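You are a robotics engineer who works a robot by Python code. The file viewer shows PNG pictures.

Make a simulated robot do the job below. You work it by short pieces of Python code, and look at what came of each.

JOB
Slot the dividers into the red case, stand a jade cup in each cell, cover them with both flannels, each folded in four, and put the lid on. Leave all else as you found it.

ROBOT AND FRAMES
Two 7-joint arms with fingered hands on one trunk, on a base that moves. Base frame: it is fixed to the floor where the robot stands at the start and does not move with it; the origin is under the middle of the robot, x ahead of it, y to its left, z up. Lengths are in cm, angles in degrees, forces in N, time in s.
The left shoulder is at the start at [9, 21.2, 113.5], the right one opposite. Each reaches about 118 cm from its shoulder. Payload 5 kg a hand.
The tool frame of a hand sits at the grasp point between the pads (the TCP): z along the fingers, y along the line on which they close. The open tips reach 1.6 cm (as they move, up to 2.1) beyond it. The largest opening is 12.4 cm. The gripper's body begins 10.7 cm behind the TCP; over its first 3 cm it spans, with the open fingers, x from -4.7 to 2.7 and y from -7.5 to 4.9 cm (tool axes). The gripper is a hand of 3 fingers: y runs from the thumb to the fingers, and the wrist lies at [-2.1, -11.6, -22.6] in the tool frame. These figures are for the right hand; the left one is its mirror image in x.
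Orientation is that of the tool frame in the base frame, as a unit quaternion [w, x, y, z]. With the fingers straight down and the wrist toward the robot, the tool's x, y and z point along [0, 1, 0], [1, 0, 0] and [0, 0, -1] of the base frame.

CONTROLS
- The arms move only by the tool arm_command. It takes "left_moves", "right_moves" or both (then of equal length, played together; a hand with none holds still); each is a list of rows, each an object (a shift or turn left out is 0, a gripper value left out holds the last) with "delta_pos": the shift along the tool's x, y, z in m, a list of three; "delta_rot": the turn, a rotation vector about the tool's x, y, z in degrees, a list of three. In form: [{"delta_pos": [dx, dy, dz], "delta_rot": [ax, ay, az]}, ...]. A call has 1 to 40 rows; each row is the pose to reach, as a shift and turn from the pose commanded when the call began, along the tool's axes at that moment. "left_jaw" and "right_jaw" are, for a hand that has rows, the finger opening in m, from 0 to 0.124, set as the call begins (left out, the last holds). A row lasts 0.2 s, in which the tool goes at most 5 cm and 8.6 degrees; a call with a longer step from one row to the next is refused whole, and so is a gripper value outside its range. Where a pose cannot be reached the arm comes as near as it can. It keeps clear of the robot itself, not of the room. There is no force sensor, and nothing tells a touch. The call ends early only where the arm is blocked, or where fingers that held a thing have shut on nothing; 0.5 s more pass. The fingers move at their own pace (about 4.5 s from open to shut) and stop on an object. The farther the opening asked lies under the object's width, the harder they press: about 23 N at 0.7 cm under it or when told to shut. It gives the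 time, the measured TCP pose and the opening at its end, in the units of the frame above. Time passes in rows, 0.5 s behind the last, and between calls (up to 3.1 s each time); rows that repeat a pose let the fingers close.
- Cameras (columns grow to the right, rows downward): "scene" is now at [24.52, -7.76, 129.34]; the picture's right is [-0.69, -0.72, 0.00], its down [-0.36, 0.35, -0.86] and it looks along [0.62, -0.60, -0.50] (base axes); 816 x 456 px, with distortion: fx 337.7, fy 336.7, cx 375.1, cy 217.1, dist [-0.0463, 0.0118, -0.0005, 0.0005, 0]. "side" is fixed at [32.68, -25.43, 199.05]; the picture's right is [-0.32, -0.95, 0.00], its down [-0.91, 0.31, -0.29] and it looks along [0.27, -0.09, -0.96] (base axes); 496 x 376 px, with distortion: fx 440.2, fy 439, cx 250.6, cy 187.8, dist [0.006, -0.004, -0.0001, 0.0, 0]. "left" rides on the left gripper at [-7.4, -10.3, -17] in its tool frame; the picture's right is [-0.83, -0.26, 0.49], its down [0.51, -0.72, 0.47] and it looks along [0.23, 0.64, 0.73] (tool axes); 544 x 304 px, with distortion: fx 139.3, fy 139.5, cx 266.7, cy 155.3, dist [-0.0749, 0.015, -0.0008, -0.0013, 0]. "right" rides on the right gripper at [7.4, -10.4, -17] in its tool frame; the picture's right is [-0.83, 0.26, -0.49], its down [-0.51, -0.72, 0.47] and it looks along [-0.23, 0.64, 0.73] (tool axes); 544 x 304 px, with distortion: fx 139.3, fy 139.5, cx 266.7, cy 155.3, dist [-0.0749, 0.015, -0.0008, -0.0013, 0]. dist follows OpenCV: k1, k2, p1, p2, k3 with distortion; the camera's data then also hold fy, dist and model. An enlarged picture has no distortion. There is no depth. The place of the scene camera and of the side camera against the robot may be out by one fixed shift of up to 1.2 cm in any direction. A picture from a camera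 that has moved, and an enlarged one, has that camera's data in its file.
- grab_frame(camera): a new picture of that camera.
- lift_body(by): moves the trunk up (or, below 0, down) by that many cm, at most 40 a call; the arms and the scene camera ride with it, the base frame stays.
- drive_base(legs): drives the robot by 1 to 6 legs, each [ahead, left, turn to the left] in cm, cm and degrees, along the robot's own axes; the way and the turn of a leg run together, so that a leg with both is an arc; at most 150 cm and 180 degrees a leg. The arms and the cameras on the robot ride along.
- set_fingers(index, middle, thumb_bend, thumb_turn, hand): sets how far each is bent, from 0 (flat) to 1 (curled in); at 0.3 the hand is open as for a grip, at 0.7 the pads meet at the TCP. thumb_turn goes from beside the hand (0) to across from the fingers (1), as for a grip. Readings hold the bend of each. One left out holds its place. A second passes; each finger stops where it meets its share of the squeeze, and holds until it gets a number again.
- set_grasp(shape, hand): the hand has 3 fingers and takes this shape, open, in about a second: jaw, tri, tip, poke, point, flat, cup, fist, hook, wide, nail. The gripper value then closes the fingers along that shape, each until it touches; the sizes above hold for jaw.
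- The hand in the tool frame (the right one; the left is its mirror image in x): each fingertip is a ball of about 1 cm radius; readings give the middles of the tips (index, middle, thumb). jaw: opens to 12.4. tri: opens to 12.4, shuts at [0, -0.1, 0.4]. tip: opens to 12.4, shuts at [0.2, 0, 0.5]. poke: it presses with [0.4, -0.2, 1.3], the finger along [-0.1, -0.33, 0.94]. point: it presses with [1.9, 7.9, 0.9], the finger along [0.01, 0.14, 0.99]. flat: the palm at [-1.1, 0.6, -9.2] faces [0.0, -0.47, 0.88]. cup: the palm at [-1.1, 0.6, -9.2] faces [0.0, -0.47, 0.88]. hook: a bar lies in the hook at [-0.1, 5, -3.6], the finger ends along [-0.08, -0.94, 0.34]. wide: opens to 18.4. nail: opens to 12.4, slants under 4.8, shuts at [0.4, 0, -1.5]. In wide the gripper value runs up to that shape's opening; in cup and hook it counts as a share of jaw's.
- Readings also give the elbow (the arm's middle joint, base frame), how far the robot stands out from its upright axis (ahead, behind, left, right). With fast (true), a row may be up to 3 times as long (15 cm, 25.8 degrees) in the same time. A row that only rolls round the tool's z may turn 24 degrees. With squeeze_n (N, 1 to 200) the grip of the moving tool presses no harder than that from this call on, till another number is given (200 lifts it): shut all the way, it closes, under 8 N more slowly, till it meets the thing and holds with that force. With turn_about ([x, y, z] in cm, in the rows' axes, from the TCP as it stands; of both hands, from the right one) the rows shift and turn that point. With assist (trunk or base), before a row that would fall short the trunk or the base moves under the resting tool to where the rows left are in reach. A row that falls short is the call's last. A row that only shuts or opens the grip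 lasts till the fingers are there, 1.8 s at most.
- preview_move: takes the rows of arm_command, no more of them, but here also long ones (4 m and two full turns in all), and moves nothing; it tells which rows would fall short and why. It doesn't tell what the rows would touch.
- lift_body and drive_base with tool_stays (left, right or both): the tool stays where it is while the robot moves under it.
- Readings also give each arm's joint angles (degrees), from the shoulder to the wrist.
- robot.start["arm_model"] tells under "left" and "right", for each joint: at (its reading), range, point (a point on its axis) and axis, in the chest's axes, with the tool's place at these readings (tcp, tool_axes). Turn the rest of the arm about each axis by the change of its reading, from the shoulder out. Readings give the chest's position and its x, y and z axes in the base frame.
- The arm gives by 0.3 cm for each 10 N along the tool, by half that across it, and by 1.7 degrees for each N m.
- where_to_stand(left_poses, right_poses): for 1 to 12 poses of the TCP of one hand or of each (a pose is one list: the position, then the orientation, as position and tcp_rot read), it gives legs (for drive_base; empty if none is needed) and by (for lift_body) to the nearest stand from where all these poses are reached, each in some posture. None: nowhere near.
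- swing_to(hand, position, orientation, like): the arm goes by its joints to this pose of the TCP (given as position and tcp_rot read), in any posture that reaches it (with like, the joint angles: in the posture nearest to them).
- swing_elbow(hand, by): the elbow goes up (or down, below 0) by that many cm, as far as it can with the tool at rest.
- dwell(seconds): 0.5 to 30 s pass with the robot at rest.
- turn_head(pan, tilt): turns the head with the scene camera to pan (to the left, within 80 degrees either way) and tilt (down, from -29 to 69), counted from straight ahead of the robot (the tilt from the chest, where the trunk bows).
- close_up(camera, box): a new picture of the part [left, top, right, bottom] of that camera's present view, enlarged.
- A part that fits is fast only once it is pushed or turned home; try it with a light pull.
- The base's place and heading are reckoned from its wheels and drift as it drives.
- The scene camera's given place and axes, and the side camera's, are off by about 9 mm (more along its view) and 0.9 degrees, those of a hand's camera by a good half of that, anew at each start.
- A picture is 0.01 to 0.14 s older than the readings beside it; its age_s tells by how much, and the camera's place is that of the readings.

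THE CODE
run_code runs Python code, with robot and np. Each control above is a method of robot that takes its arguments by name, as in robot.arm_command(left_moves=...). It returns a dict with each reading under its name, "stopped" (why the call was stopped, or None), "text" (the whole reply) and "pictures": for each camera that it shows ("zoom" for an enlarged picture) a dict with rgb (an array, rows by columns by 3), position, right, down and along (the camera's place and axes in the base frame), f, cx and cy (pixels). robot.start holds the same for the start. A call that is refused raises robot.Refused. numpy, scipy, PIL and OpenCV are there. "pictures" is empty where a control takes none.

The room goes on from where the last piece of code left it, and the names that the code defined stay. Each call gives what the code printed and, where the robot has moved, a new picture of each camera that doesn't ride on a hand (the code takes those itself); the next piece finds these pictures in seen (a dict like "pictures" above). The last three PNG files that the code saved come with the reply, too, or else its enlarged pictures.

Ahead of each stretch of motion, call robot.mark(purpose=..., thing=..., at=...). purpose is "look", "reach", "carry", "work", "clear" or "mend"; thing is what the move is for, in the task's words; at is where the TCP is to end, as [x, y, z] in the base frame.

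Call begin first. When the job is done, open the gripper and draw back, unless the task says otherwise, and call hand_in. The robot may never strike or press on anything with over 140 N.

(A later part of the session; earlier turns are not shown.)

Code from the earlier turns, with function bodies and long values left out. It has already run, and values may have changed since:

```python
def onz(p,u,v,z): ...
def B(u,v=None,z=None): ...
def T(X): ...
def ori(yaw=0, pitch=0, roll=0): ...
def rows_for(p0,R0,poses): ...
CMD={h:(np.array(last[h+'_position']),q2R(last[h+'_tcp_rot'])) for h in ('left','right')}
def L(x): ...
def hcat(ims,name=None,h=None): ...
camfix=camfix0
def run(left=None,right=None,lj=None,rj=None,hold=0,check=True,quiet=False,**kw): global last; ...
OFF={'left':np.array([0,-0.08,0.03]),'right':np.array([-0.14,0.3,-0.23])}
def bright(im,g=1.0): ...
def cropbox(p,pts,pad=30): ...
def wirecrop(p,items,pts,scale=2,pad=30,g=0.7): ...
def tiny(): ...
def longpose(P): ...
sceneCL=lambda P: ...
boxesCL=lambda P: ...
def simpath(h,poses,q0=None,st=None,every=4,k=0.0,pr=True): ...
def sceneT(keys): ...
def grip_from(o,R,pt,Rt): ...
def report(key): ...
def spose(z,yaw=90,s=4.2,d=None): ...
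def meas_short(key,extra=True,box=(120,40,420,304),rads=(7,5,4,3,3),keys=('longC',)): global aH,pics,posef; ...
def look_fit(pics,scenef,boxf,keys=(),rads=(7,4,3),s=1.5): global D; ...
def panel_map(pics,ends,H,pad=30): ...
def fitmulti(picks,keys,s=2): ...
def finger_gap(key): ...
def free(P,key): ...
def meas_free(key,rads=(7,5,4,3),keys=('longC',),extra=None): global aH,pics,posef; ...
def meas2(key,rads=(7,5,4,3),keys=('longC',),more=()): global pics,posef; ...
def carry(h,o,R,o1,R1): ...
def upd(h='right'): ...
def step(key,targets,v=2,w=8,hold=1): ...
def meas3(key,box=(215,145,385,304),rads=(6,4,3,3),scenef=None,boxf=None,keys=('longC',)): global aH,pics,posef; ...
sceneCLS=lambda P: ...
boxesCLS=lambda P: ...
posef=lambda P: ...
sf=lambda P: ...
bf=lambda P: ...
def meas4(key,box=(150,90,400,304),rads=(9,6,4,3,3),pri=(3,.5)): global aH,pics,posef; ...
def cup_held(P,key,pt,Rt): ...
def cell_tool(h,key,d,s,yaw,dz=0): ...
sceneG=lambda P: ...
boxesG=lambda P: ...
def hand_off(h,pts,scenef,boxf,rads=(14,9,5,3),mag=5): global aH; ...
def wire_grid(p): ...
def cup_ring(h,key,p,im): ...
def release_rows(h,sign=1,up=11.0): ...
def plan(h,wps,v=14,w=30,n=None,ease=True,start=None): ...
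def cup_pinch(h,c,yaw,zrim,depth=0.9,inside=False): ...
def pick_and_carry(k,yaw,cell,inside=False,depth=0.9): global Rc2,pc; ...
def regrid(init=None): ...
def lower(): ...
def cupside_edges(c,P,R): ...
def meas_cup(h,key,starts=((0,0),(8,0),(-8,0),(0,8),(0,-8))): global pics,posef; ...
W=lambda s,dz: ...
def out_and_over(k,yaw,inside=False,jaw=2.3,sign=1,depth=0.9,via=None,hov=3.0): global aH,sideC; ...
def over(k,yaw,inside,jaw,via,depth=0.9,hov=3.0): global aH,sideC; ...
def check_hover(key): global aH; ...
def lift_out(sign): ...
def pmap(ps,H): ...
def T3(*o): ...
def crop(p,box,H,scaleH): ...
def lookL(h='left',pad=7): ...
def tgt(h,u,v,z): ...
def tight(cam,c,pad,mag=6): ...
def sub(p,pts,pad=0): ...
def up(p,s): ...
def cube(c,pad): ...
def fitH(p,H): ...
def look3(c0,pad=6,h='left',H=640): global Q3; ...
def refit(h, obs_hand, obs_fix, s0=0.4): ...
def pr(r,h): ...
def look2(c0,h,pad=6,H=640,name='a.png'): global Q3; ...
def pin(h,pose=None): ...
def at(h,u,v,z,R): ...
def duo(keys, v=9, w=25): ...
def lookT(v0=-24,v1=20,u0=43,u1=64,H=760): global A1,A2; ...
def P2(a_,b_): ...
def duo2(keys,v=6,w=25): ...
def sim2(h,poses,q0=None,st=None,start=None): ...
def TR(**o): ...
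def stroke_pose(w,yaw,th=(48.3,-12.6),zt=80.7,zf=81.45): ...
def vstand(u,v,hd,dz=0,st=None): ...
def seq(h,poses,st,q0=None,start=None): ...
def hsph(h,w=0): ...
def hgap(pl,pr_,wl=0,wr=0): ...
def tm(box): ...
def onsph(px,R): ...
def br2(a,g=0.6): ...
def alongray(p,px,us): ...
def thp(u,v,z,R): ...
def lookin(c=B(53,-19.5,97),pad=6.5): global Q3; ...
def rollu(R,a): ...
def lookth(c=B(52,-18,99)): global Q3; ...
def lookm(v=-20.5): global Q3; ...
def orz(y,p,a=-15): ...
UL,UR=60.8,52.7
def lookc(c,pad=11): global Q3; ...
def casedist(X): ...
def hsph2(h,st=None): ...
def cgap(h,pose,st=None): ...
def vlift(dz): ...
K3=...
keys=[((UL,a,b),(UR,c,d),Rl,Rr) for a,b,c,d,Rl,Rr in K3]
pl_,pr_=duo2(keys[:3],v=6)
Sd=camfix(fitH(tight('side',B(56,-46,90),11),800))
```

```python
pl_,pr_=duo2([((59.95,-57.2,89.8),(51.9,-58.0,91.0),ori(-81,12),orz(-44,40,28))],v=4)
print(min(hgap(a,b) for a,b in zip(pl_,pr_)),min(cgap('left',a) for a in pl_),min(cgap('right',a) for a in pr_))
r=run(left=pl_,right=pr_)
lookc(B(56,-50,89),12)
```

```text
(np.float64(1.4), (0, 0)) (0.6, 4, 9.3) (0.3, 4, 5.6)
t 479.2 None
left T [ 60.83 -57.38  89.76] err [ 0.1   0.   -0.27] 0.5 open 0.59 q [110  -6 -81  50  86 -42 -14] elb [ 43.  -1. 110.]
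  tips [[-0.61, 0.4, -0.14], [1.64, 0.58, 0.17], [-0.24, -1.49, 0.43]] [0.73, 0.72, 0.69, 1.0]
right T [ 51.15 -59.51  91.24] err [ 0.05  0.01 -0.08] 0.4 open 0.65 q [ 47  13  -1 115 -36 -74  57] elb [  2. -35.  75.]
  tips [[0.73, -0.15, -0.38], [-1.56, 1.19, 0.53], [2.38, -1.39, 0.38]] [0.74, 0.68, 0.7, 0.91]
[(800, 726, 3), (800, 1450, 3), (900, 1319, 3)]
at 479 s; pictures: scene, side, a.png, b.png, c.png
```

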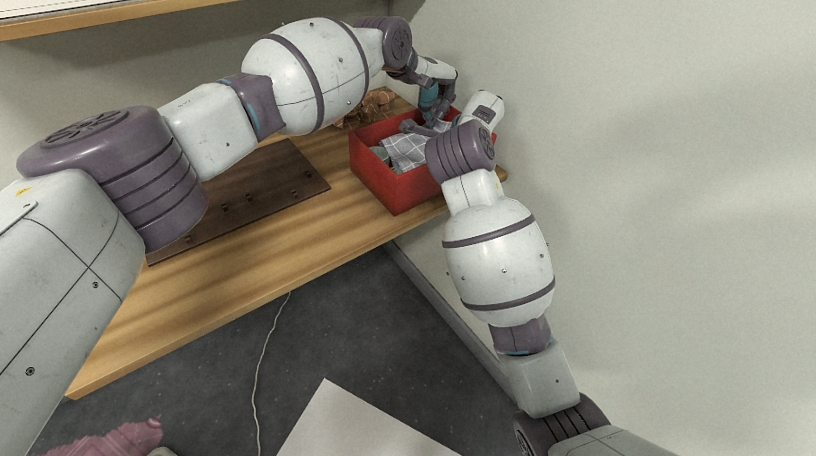

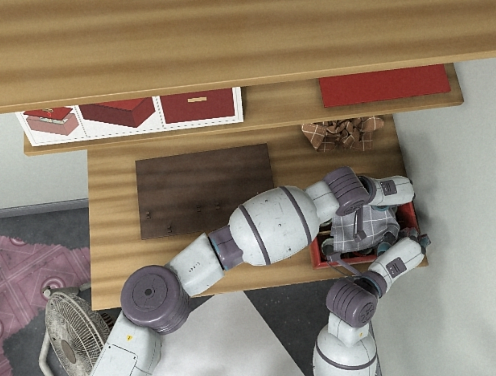

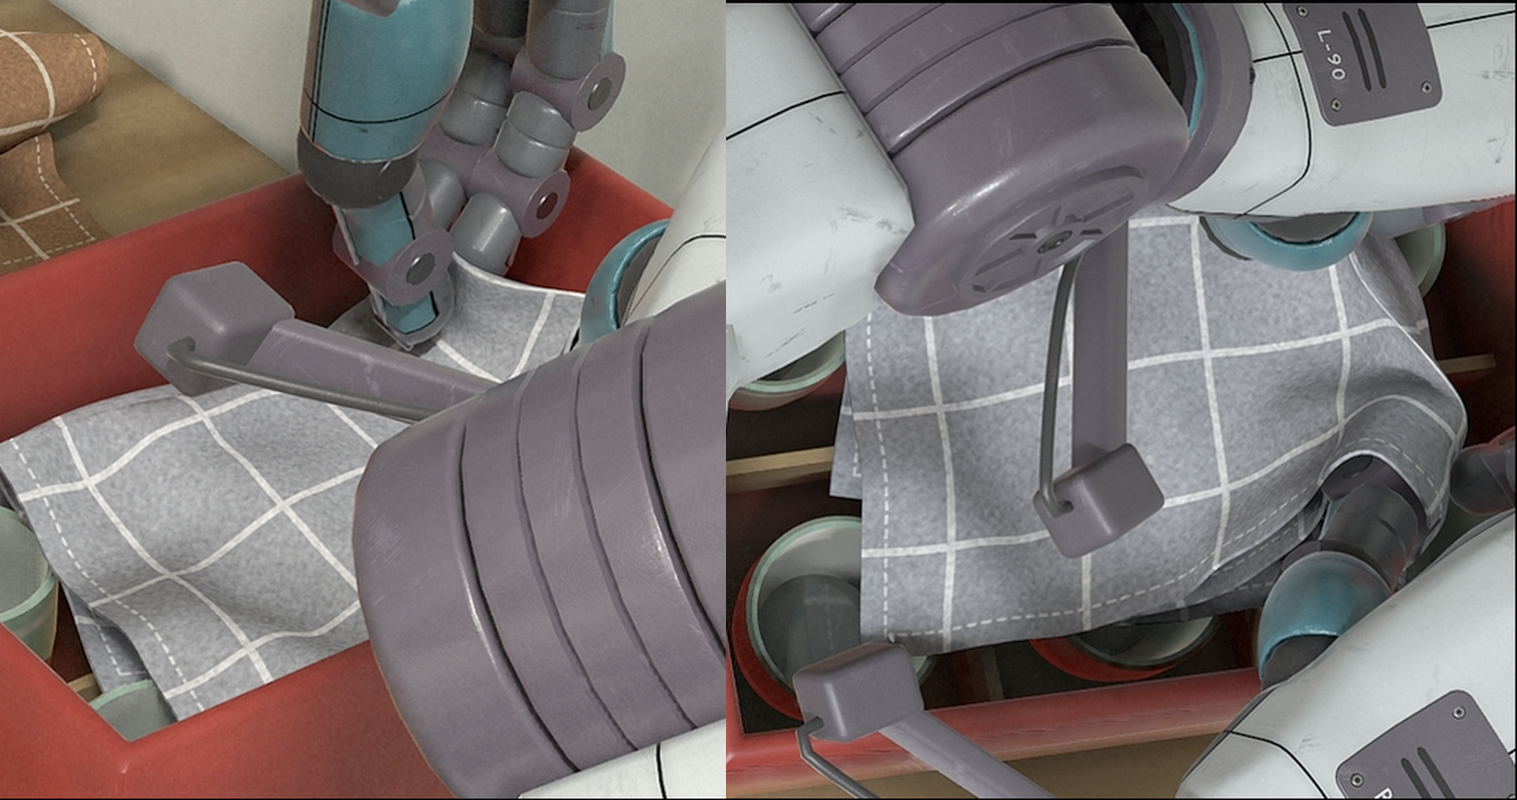

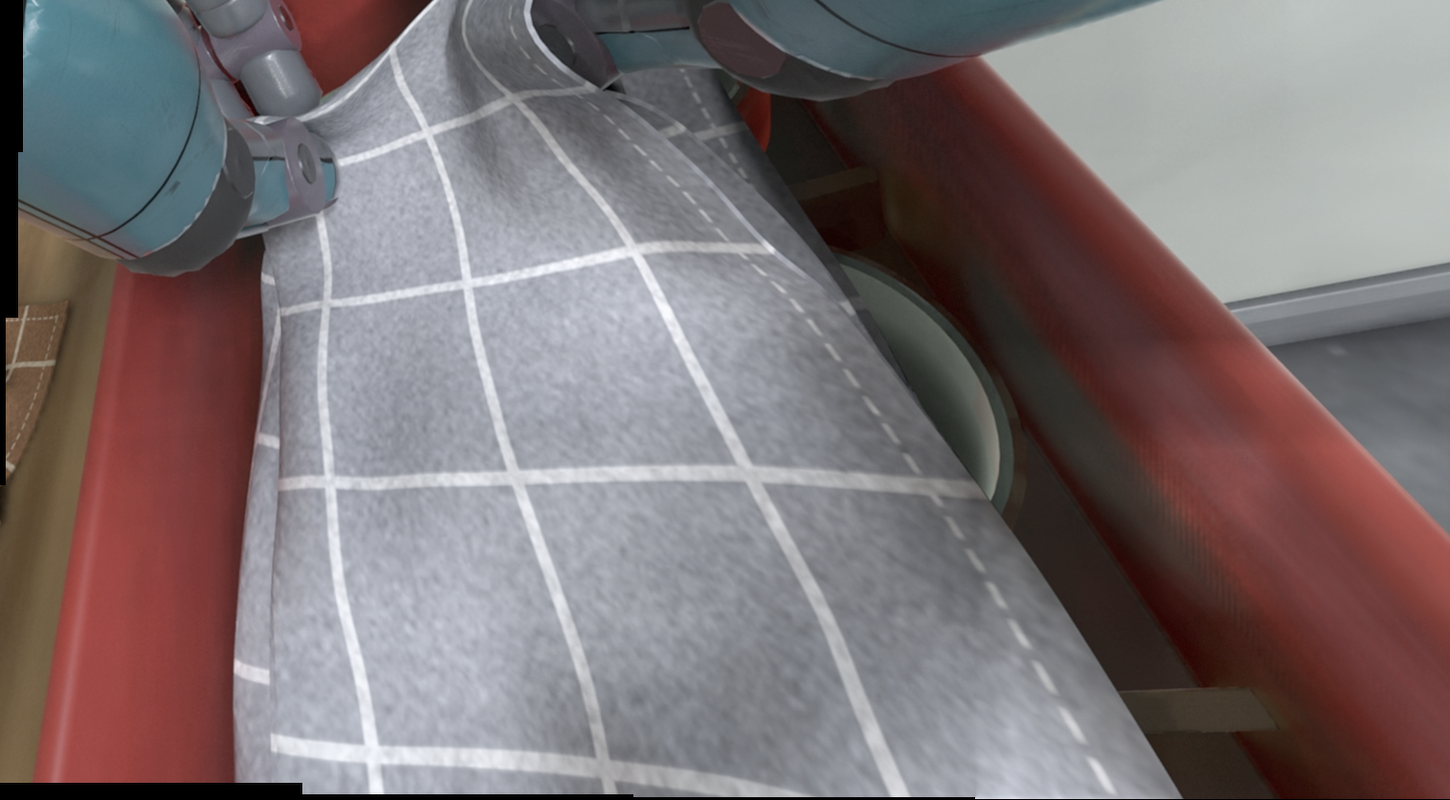

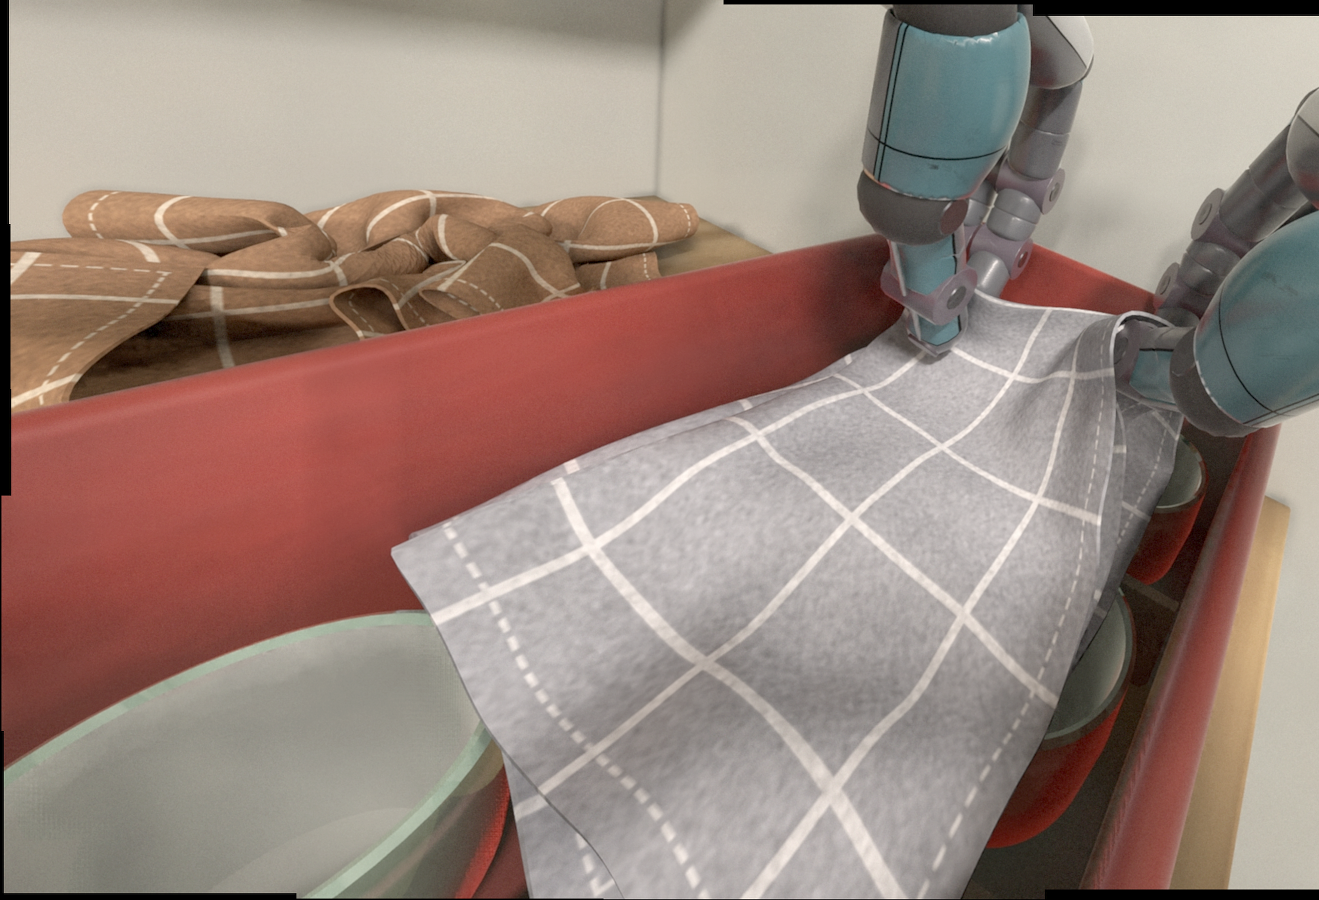

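```python
robot.mark(purpose='clear',thing='grey flannel',at=list(tgt('right',48,-55,100)))
r=robot.set_fingers(index=.63,middle=.63,thumb_bend=.68,hand='left'); last=r; pr(r,'left')
r=robot.set_fingers(index=.66,middle=.68,hand='right'); last=r; pr(r,'right')
print(cgap('left',CMD['left']),cgap('right',CMD['right']))
pL,RL=CMD['left']; pR,RR_=CMD['right']
pl_=plan('left',[(pL+B(0,-0.9,0.9),RL,2),(pL+B(0,-1.2,3),RL,3),(pL+B(-0.5,2,8),RL,6)],v=4)
Rr=orz(-44,18,26)
pr_=plan('right',[(pR+B(0,-0.2,1.0),orz(-44,30,28),2),(pR+B(-0.8,-0.6,3.2),Rr,3),(pR+B(-3,0,7),Rr,6)],v=4,w=14,n=len(pl_))
print([cgap('left',a)[0] for a in pl_],[cgap('right',a) for a in pr_],[float(hgap(a,b,2,1)[0]) for a,b in zip(pl_,pr_)])
```

```text
480.1 [ 60.9  -57.29  89.79] 2.0 [0.63, 0.63, 0.69, 1.0] [[-0.75, 1.99, 0.52], [1.59, 2.0, 0.55], [-0.17, -1.4, 0.36]]
481.1 [ 51.11 -59.5   91.25] 1.26 [0.67, 0.68, 0.71, 0.92] [[0.79, 1.44, 0.49], [-1.56, 1.19, 0.53], [2.18, -0.87, 0.31]]
(0.9, 4, 6.2) (0.3, 4, 5.6)
[0.9, 0.9, 0.9, 0.9, 0.7, 0.7, 0.8, 1.2, 1.8, 2.7, 3.6, 4.5, 5.5, 6.1, 6.3] [(0.3, 4, 5.6), (0.3, 4, 5.5), (0.3, 4, 5.4), (0.3, 4, 5.2), (0.3, 4, 5.1), (0.5, 4, 4.8), (0.7, 4, 4.5), (1.0, 4, 4.2), (1.5, 4, 4.0), (2.1, 4, 3.8), (2.8, 4, 3.9), (3.7, 4, 4.0), (4.7, 4, 4.2), (5.4, 4, 4.4), (5.6, 4, 4.4)] [1.3, 1.0, 0.5, -0.1, -0.7, -1.2, -1.7, -2.2, -2.8, -3.3, -3.4, -3.2, -2.8, -2.4, -2.3]
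at 481 s; pictures: scene, side
```

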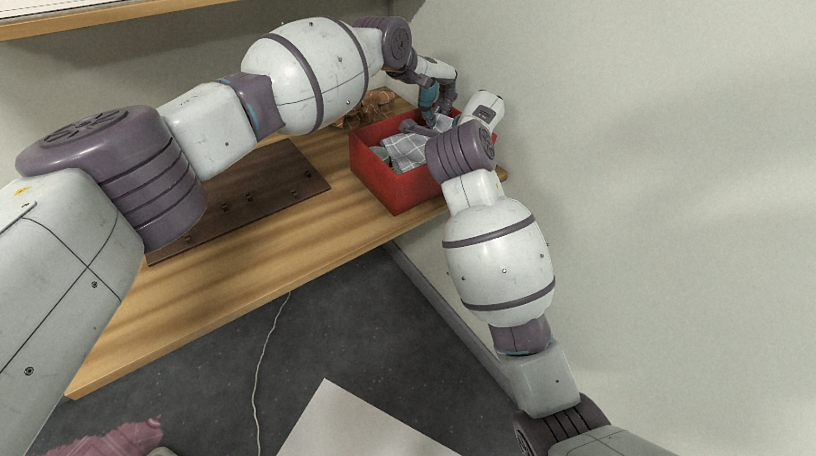

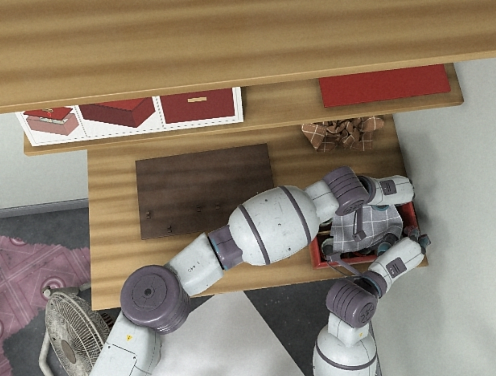

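```python
pl_=plan('left',[(pL+B(0,-0.9,0.9),RL,2),(pL+B(0.3,-1.3,3),RL,4),(pL+B(1.5,0,9),RL,9),(tgt('left',60,-25,103),ori(-85,12),18)],v=4)
print(len(pl_),[float(hgap(a,CMD['right'],2,1)[0]) for a in pl_],min(cgap('left',a) for a in pl_))
simpath('left',pl_,every=8)
r=run(left=pl_)
lookc(B(56,-53,89),10)
```

```text
22 [1.5, 1.6, 1.9, 2.3, 2.7, 3.2, 3.9, 4.8, 6.3, 7.9, 9.0, 9.1, 9.4, 10.1, 10.5, 9.8, 9.9, 9.2, 9.8, 11.8, 13.6, 14.3] (0.6, 0, 5.1)
   7 [ 61. -59.  94.] [112  -8 -80  47  87 -45 -15] m 15 e 0.0 elb [ 43.  -2. 112.] wr [ 61. -42. 113.]
   15 [ 62. -47. 102.] [116   9 -78  69  89 -50 -10] m 32 e 0.0 elb [ 48.  11. 115.] wr [ 62. -31. 122.]
   21 [ 60. -25. 103.] [113  35 -75  96  93 -53 -11] m 48 e 0.0 elb [ 47.  32. 114.] wr [ 61.  -9. 123.]
t 486.1 None
left T [ 60.34 -24.99 102.87] err [ 0.01 -0.04 -0.09] 0.6 open 2.0 q [115  35 -78  96  94 -51 -10] elb [ 47.  33. 115.]
  tips [[-0.75, 1.99, 0.52], [1.64, 2.05, 0.46], [-0.17, -1.4, 0.36]] [0.63, 0.63, 0.69, 1.0]
[(800, 738, 3), (800, 925, 3), (900, 828, 3)]
at 486 s; pictures: scene, side, a.png, b.png, c.png
```

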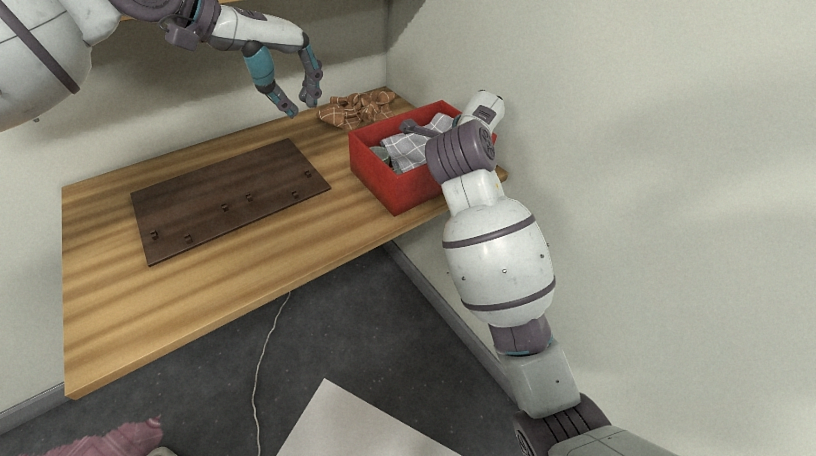

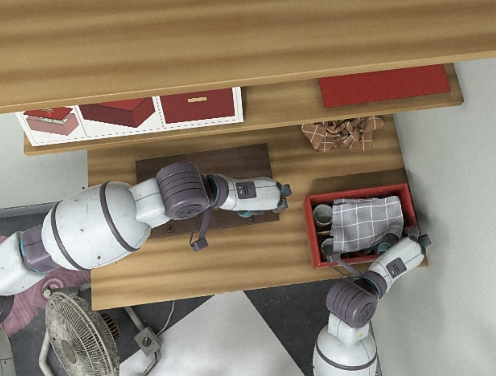

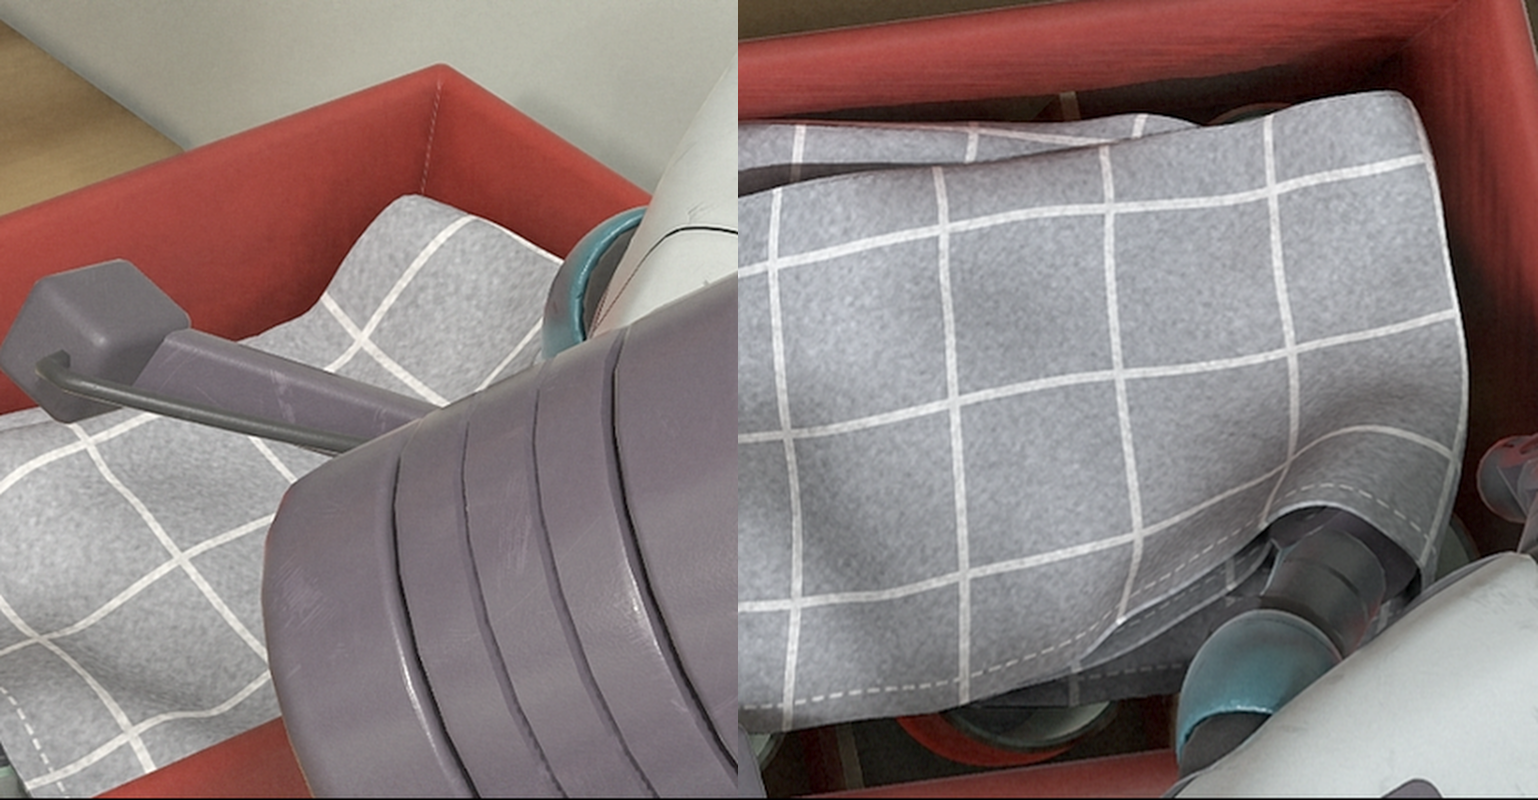

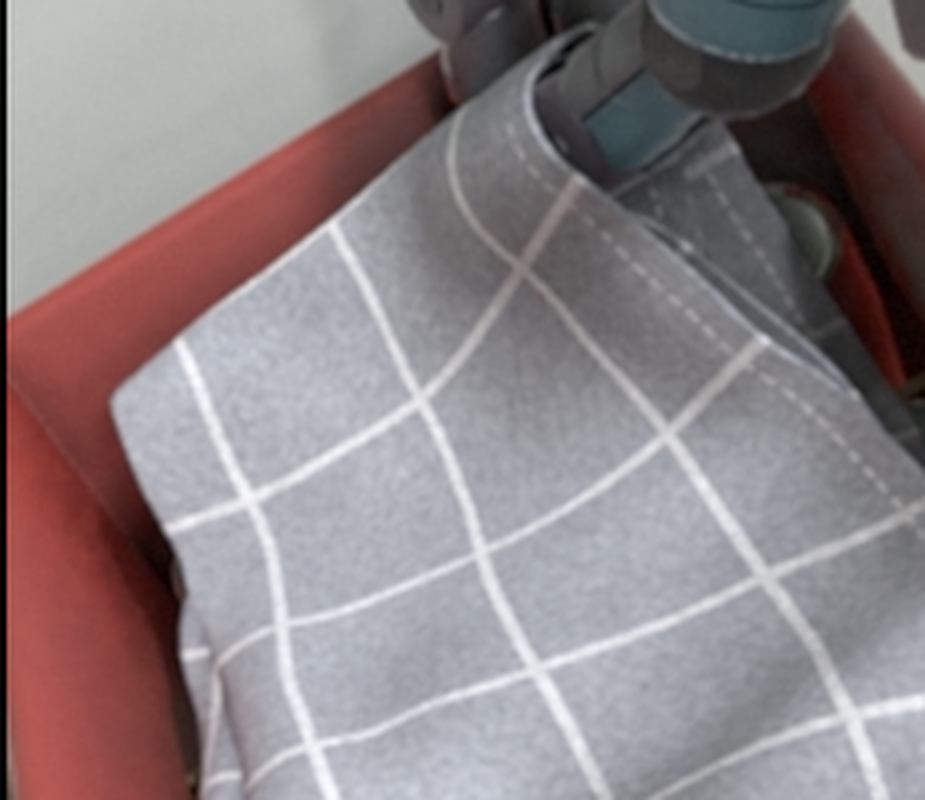

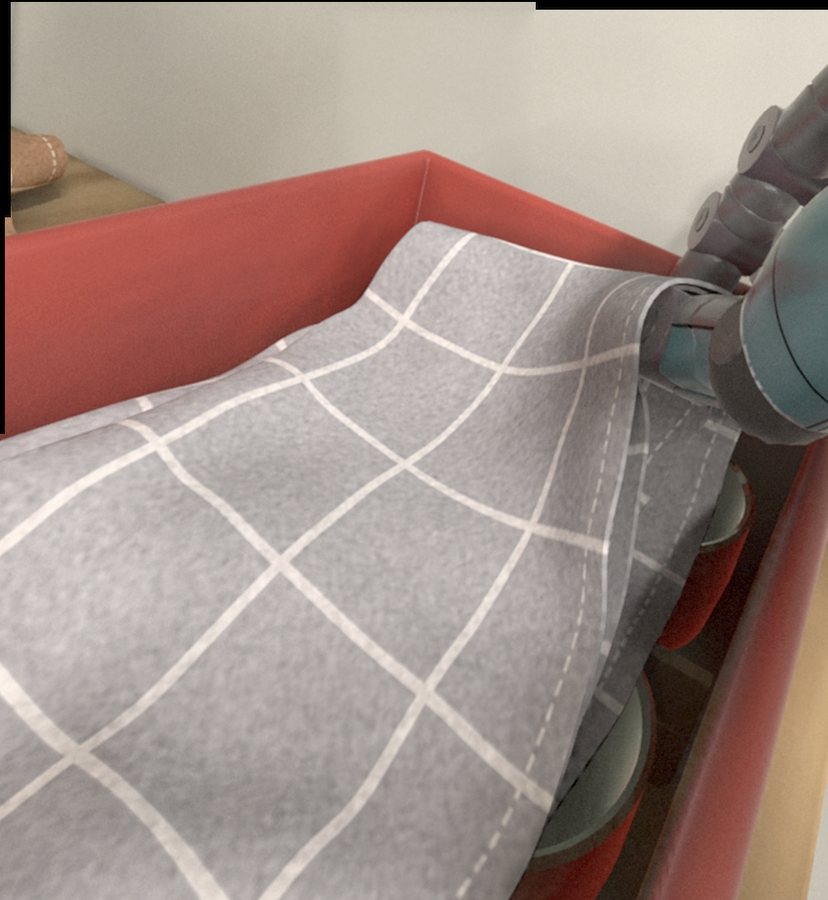

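```python
th=np.array(last['right_fingertips'][2]); t0=T(pR+OFF['right']+RR_@th); print(t0)
Rr=orz(-40,14,20)
pr_=plan('right',[thp(t0[0]-0.8,t0[1]+0.1,t0[2]+0.5,orz(-42,24,24)),thp(t0[0]-2.4,t0[1]+0.3,t0[2]+1.3,Rr),thp(t0[0]-3.6,t0[1]+0.8,t0[2]+5,Rr)+(6,)],v=3,w=20)
print([cgap('right',a) for a in pr_]); simpath('right',pr_,every=5)
if min(cgap('right',a)[0] for a in pr_)>0.15:
    r=run(right=pr_)
    lookc(B(56,-52,88),11)
```

```text
[ 52.51 -57.67  90.97]
[(0.4, 4, 5.7), (0.4, 4, 5.5), (0.3, 4, 5.4), (0.3, 4, 5.1), (0.3, 4, 4.9), (0.3, 4, 4.6), (0.1, 4, 4.4), (0.1, 4, 4.2), (0.6, 4, 4.1), (1.6, 4, 4.2), (2.8, 4, 4.4), (3.7, 4, 4.6), (4.0, 4, 4.6)]
   4 [ 51. -60.  92.] [ 53  15   1 115 -23 -87  44] m 28 e 0.0 elb [  5. -38.  77.] wr [ 38. -44. 107.]
   9 [ 48. -59.  94.] [  59   17    4  115  -12 -100   32] m 15 e 0.0 elb [  8. -41.  80.] wr [ 37. -47. 113.]
   12 [ 48. -59.  97.] [  60   18    4  116  -11 -103   31] m 12 e 0.0 elb [  9. -41.  81.] wr [ 36. -47. 116.]
at 486 s; pictures: none, as the robot has not moved
```

```python
pr_=plan('right',[thp(t0[0]-0.8,t0[1]+0.35,t0[2]+0.6,orz(-42,24,24)),thp(t0[0]-2.4,t0[1]+0.8,t0[2]+1.5,Rr),thp(t0[0]-3.6,t0[1]+1.2,t0[2]+5,Rr)+(6,)],v=3,w=20)
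print(min(cgap('right',a) for a in pr_))
r=run(right=pr_)
lookc(B(56,-52,88),11)
```

```text
(0.2, 4, 4.8)
t 488.9 None
right T [ 47.93 -58.7   96.49] err [ 0.04 -0.01 -0.05] 0.4 open 1.29 q [  60   17    4  117  -12 -104   31] elb [  9. -41.  81.]
  tips [[0.72, 1.59, 0.48], [-1.48, 1.25, 0.47], [2.15, -0.89, 0.26]] [0.66, 0.68, 0.72, 0.92]
[(800, 740, 3), (800, 949, 3), (900, 1147, 3)]
at 489 s; pictures: scene, side, a.png, b.png, c.png
```

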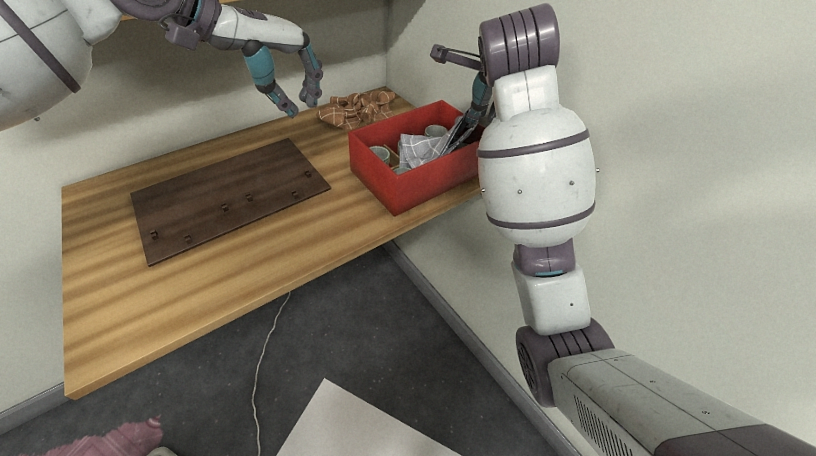

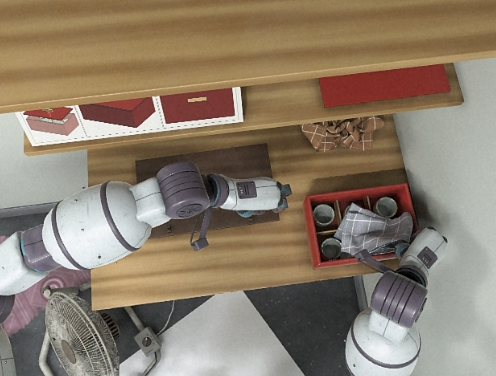

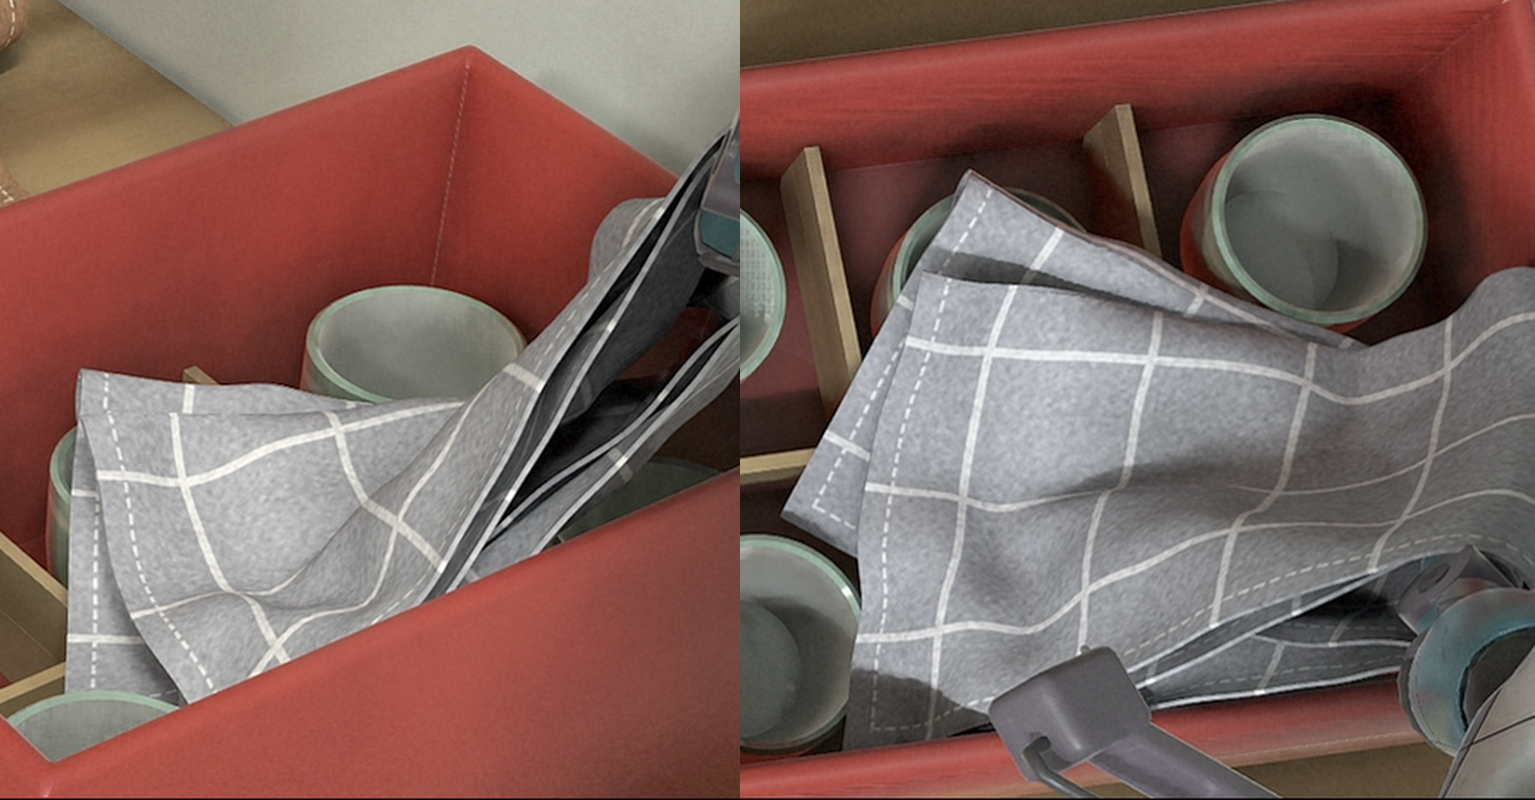

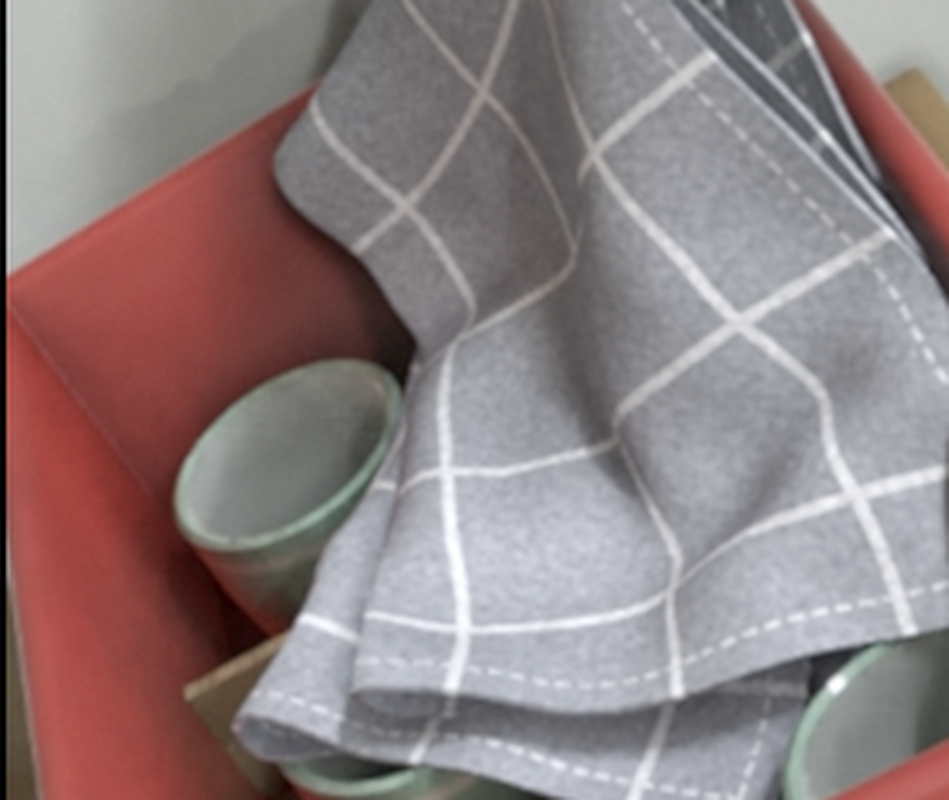

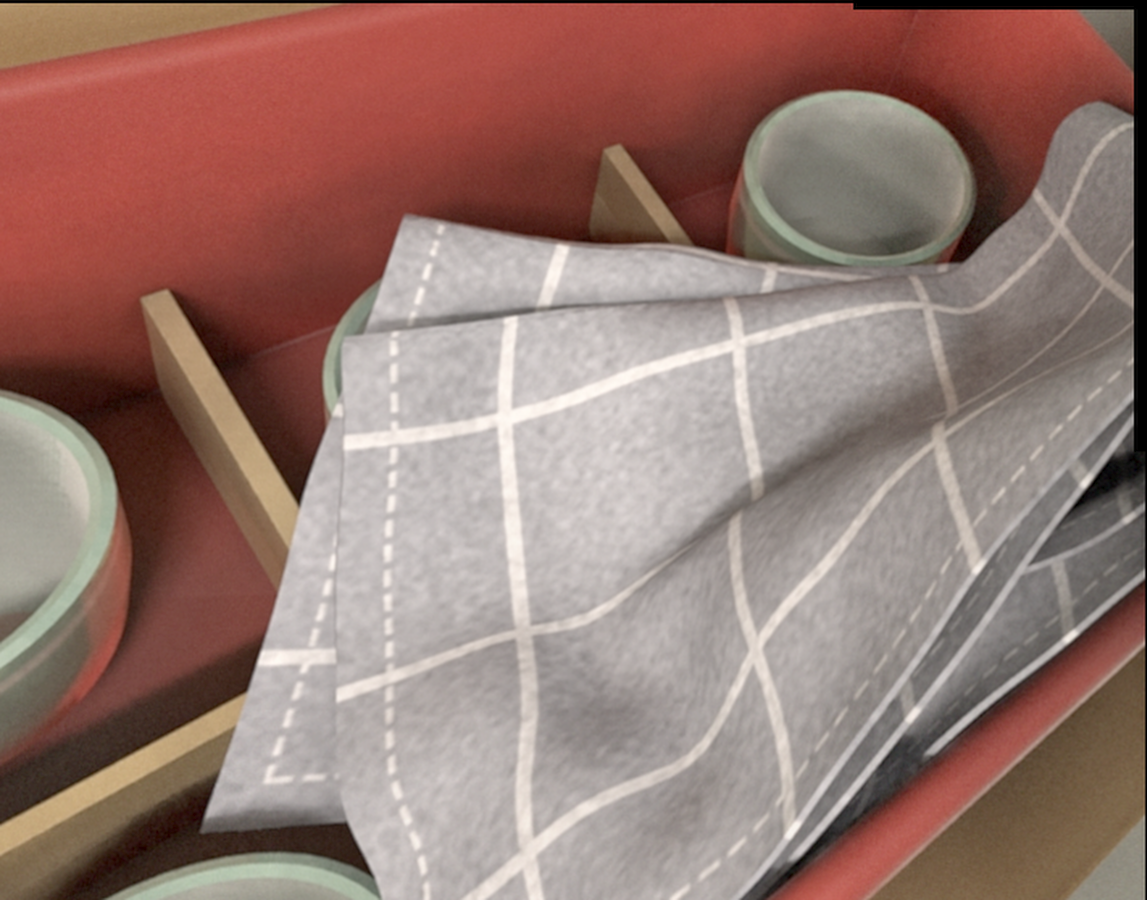

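```python
c5=B(49,-57,95)
Q3=[fitH(tight('scene',c5,4.5),700),fitH(tight('left',c5,4.5),700),fitH(tight('right',c5,4.5),700),fitH(tight('side',c5,4.5),700)]
hcat([br2(Q3[0]['rgb'],.7),br2(Q3[3]['rgb'],.7)],'a.png');hcat([br2(Q3[1]['rgb'],.7),br2(Q3[2]['rgb'],.7)],'b.png')
```

```text
at 489 s; pictures: a.png, b.png
```

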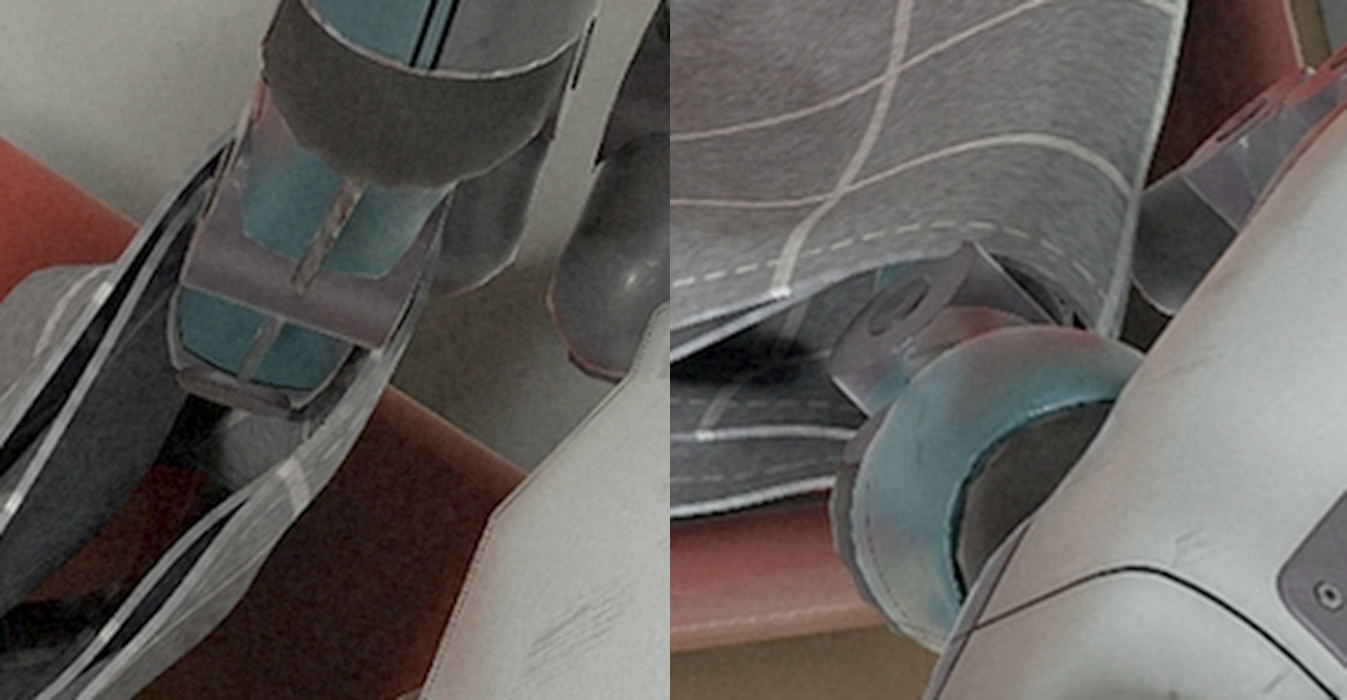

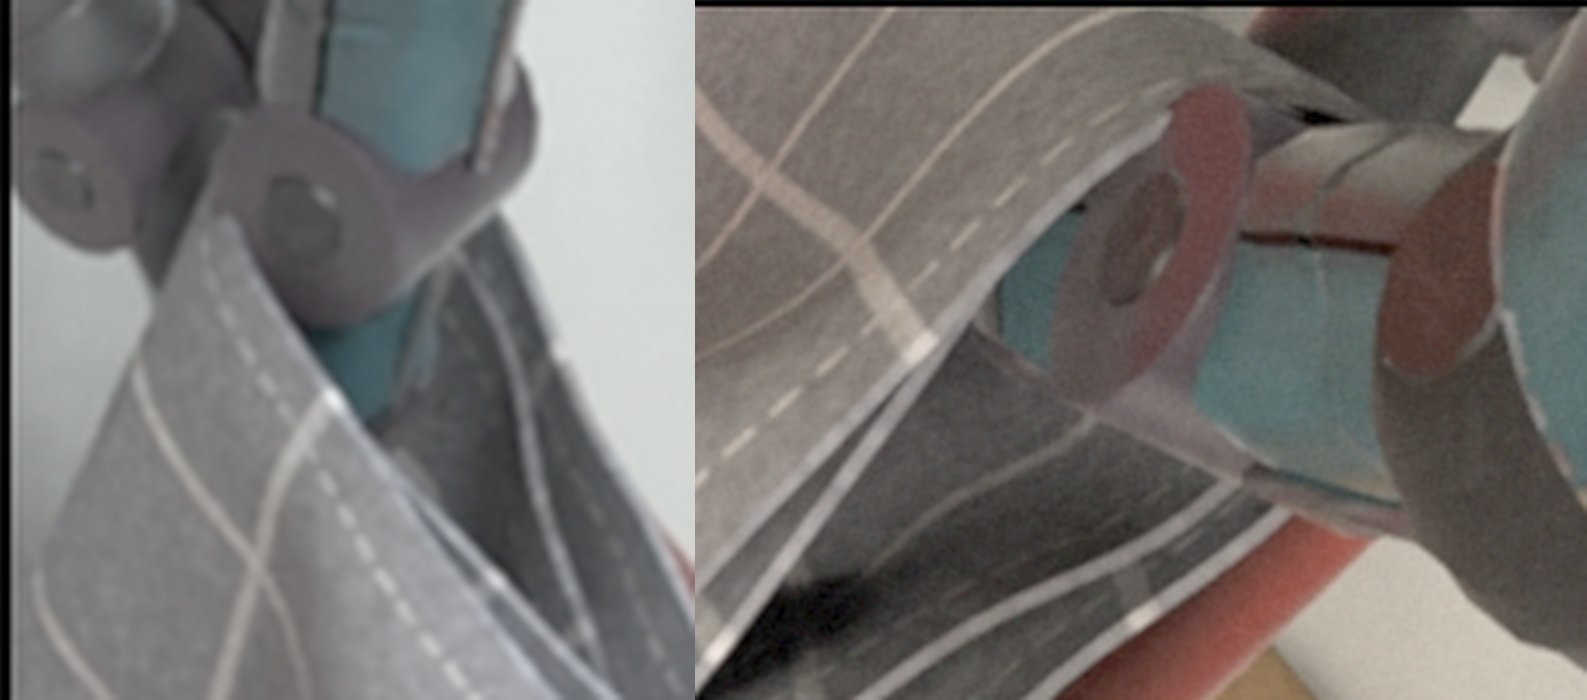

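```python
import time, inspect
print(last.keys() if isinstance(last,dict) else type(last))
s=robot.grab_frame(camera='scene'); d=robot.grab_frame(camera='side')
from PIL import Image
Image.fromarray(s['pictures']['scene']['rgb']).resize((1632,912),Image.LANCZOS).save('a.png')
Image.fromarray(d['pictures']['side']['rgb']).resize((1488,1128),Image.LANCZOS).save('b.png')
```

```text
dict_keys(['stopped', 'text', 't', 'left_position', 'left_tcp_rot', 'left_opening', 'left_shape', 'left_bend', 'left_fingertips', 'left_joint angles', 'left_elbow', 'right_position', 'right_tcp_rot', 'right_opening', 'right_shape', 'right_bend', 'right_fingertips', 'right_joint angles', 'right_elbow', "right joints allow a turn about the tool's z of", 'trunk travel left (down, up)', 'robot x, y, heading', 'stands out', 'chest position', 'chest axes', 'head pan, tilt', 'pictures'])
at 489 s; pictures: a.png, b.png
```

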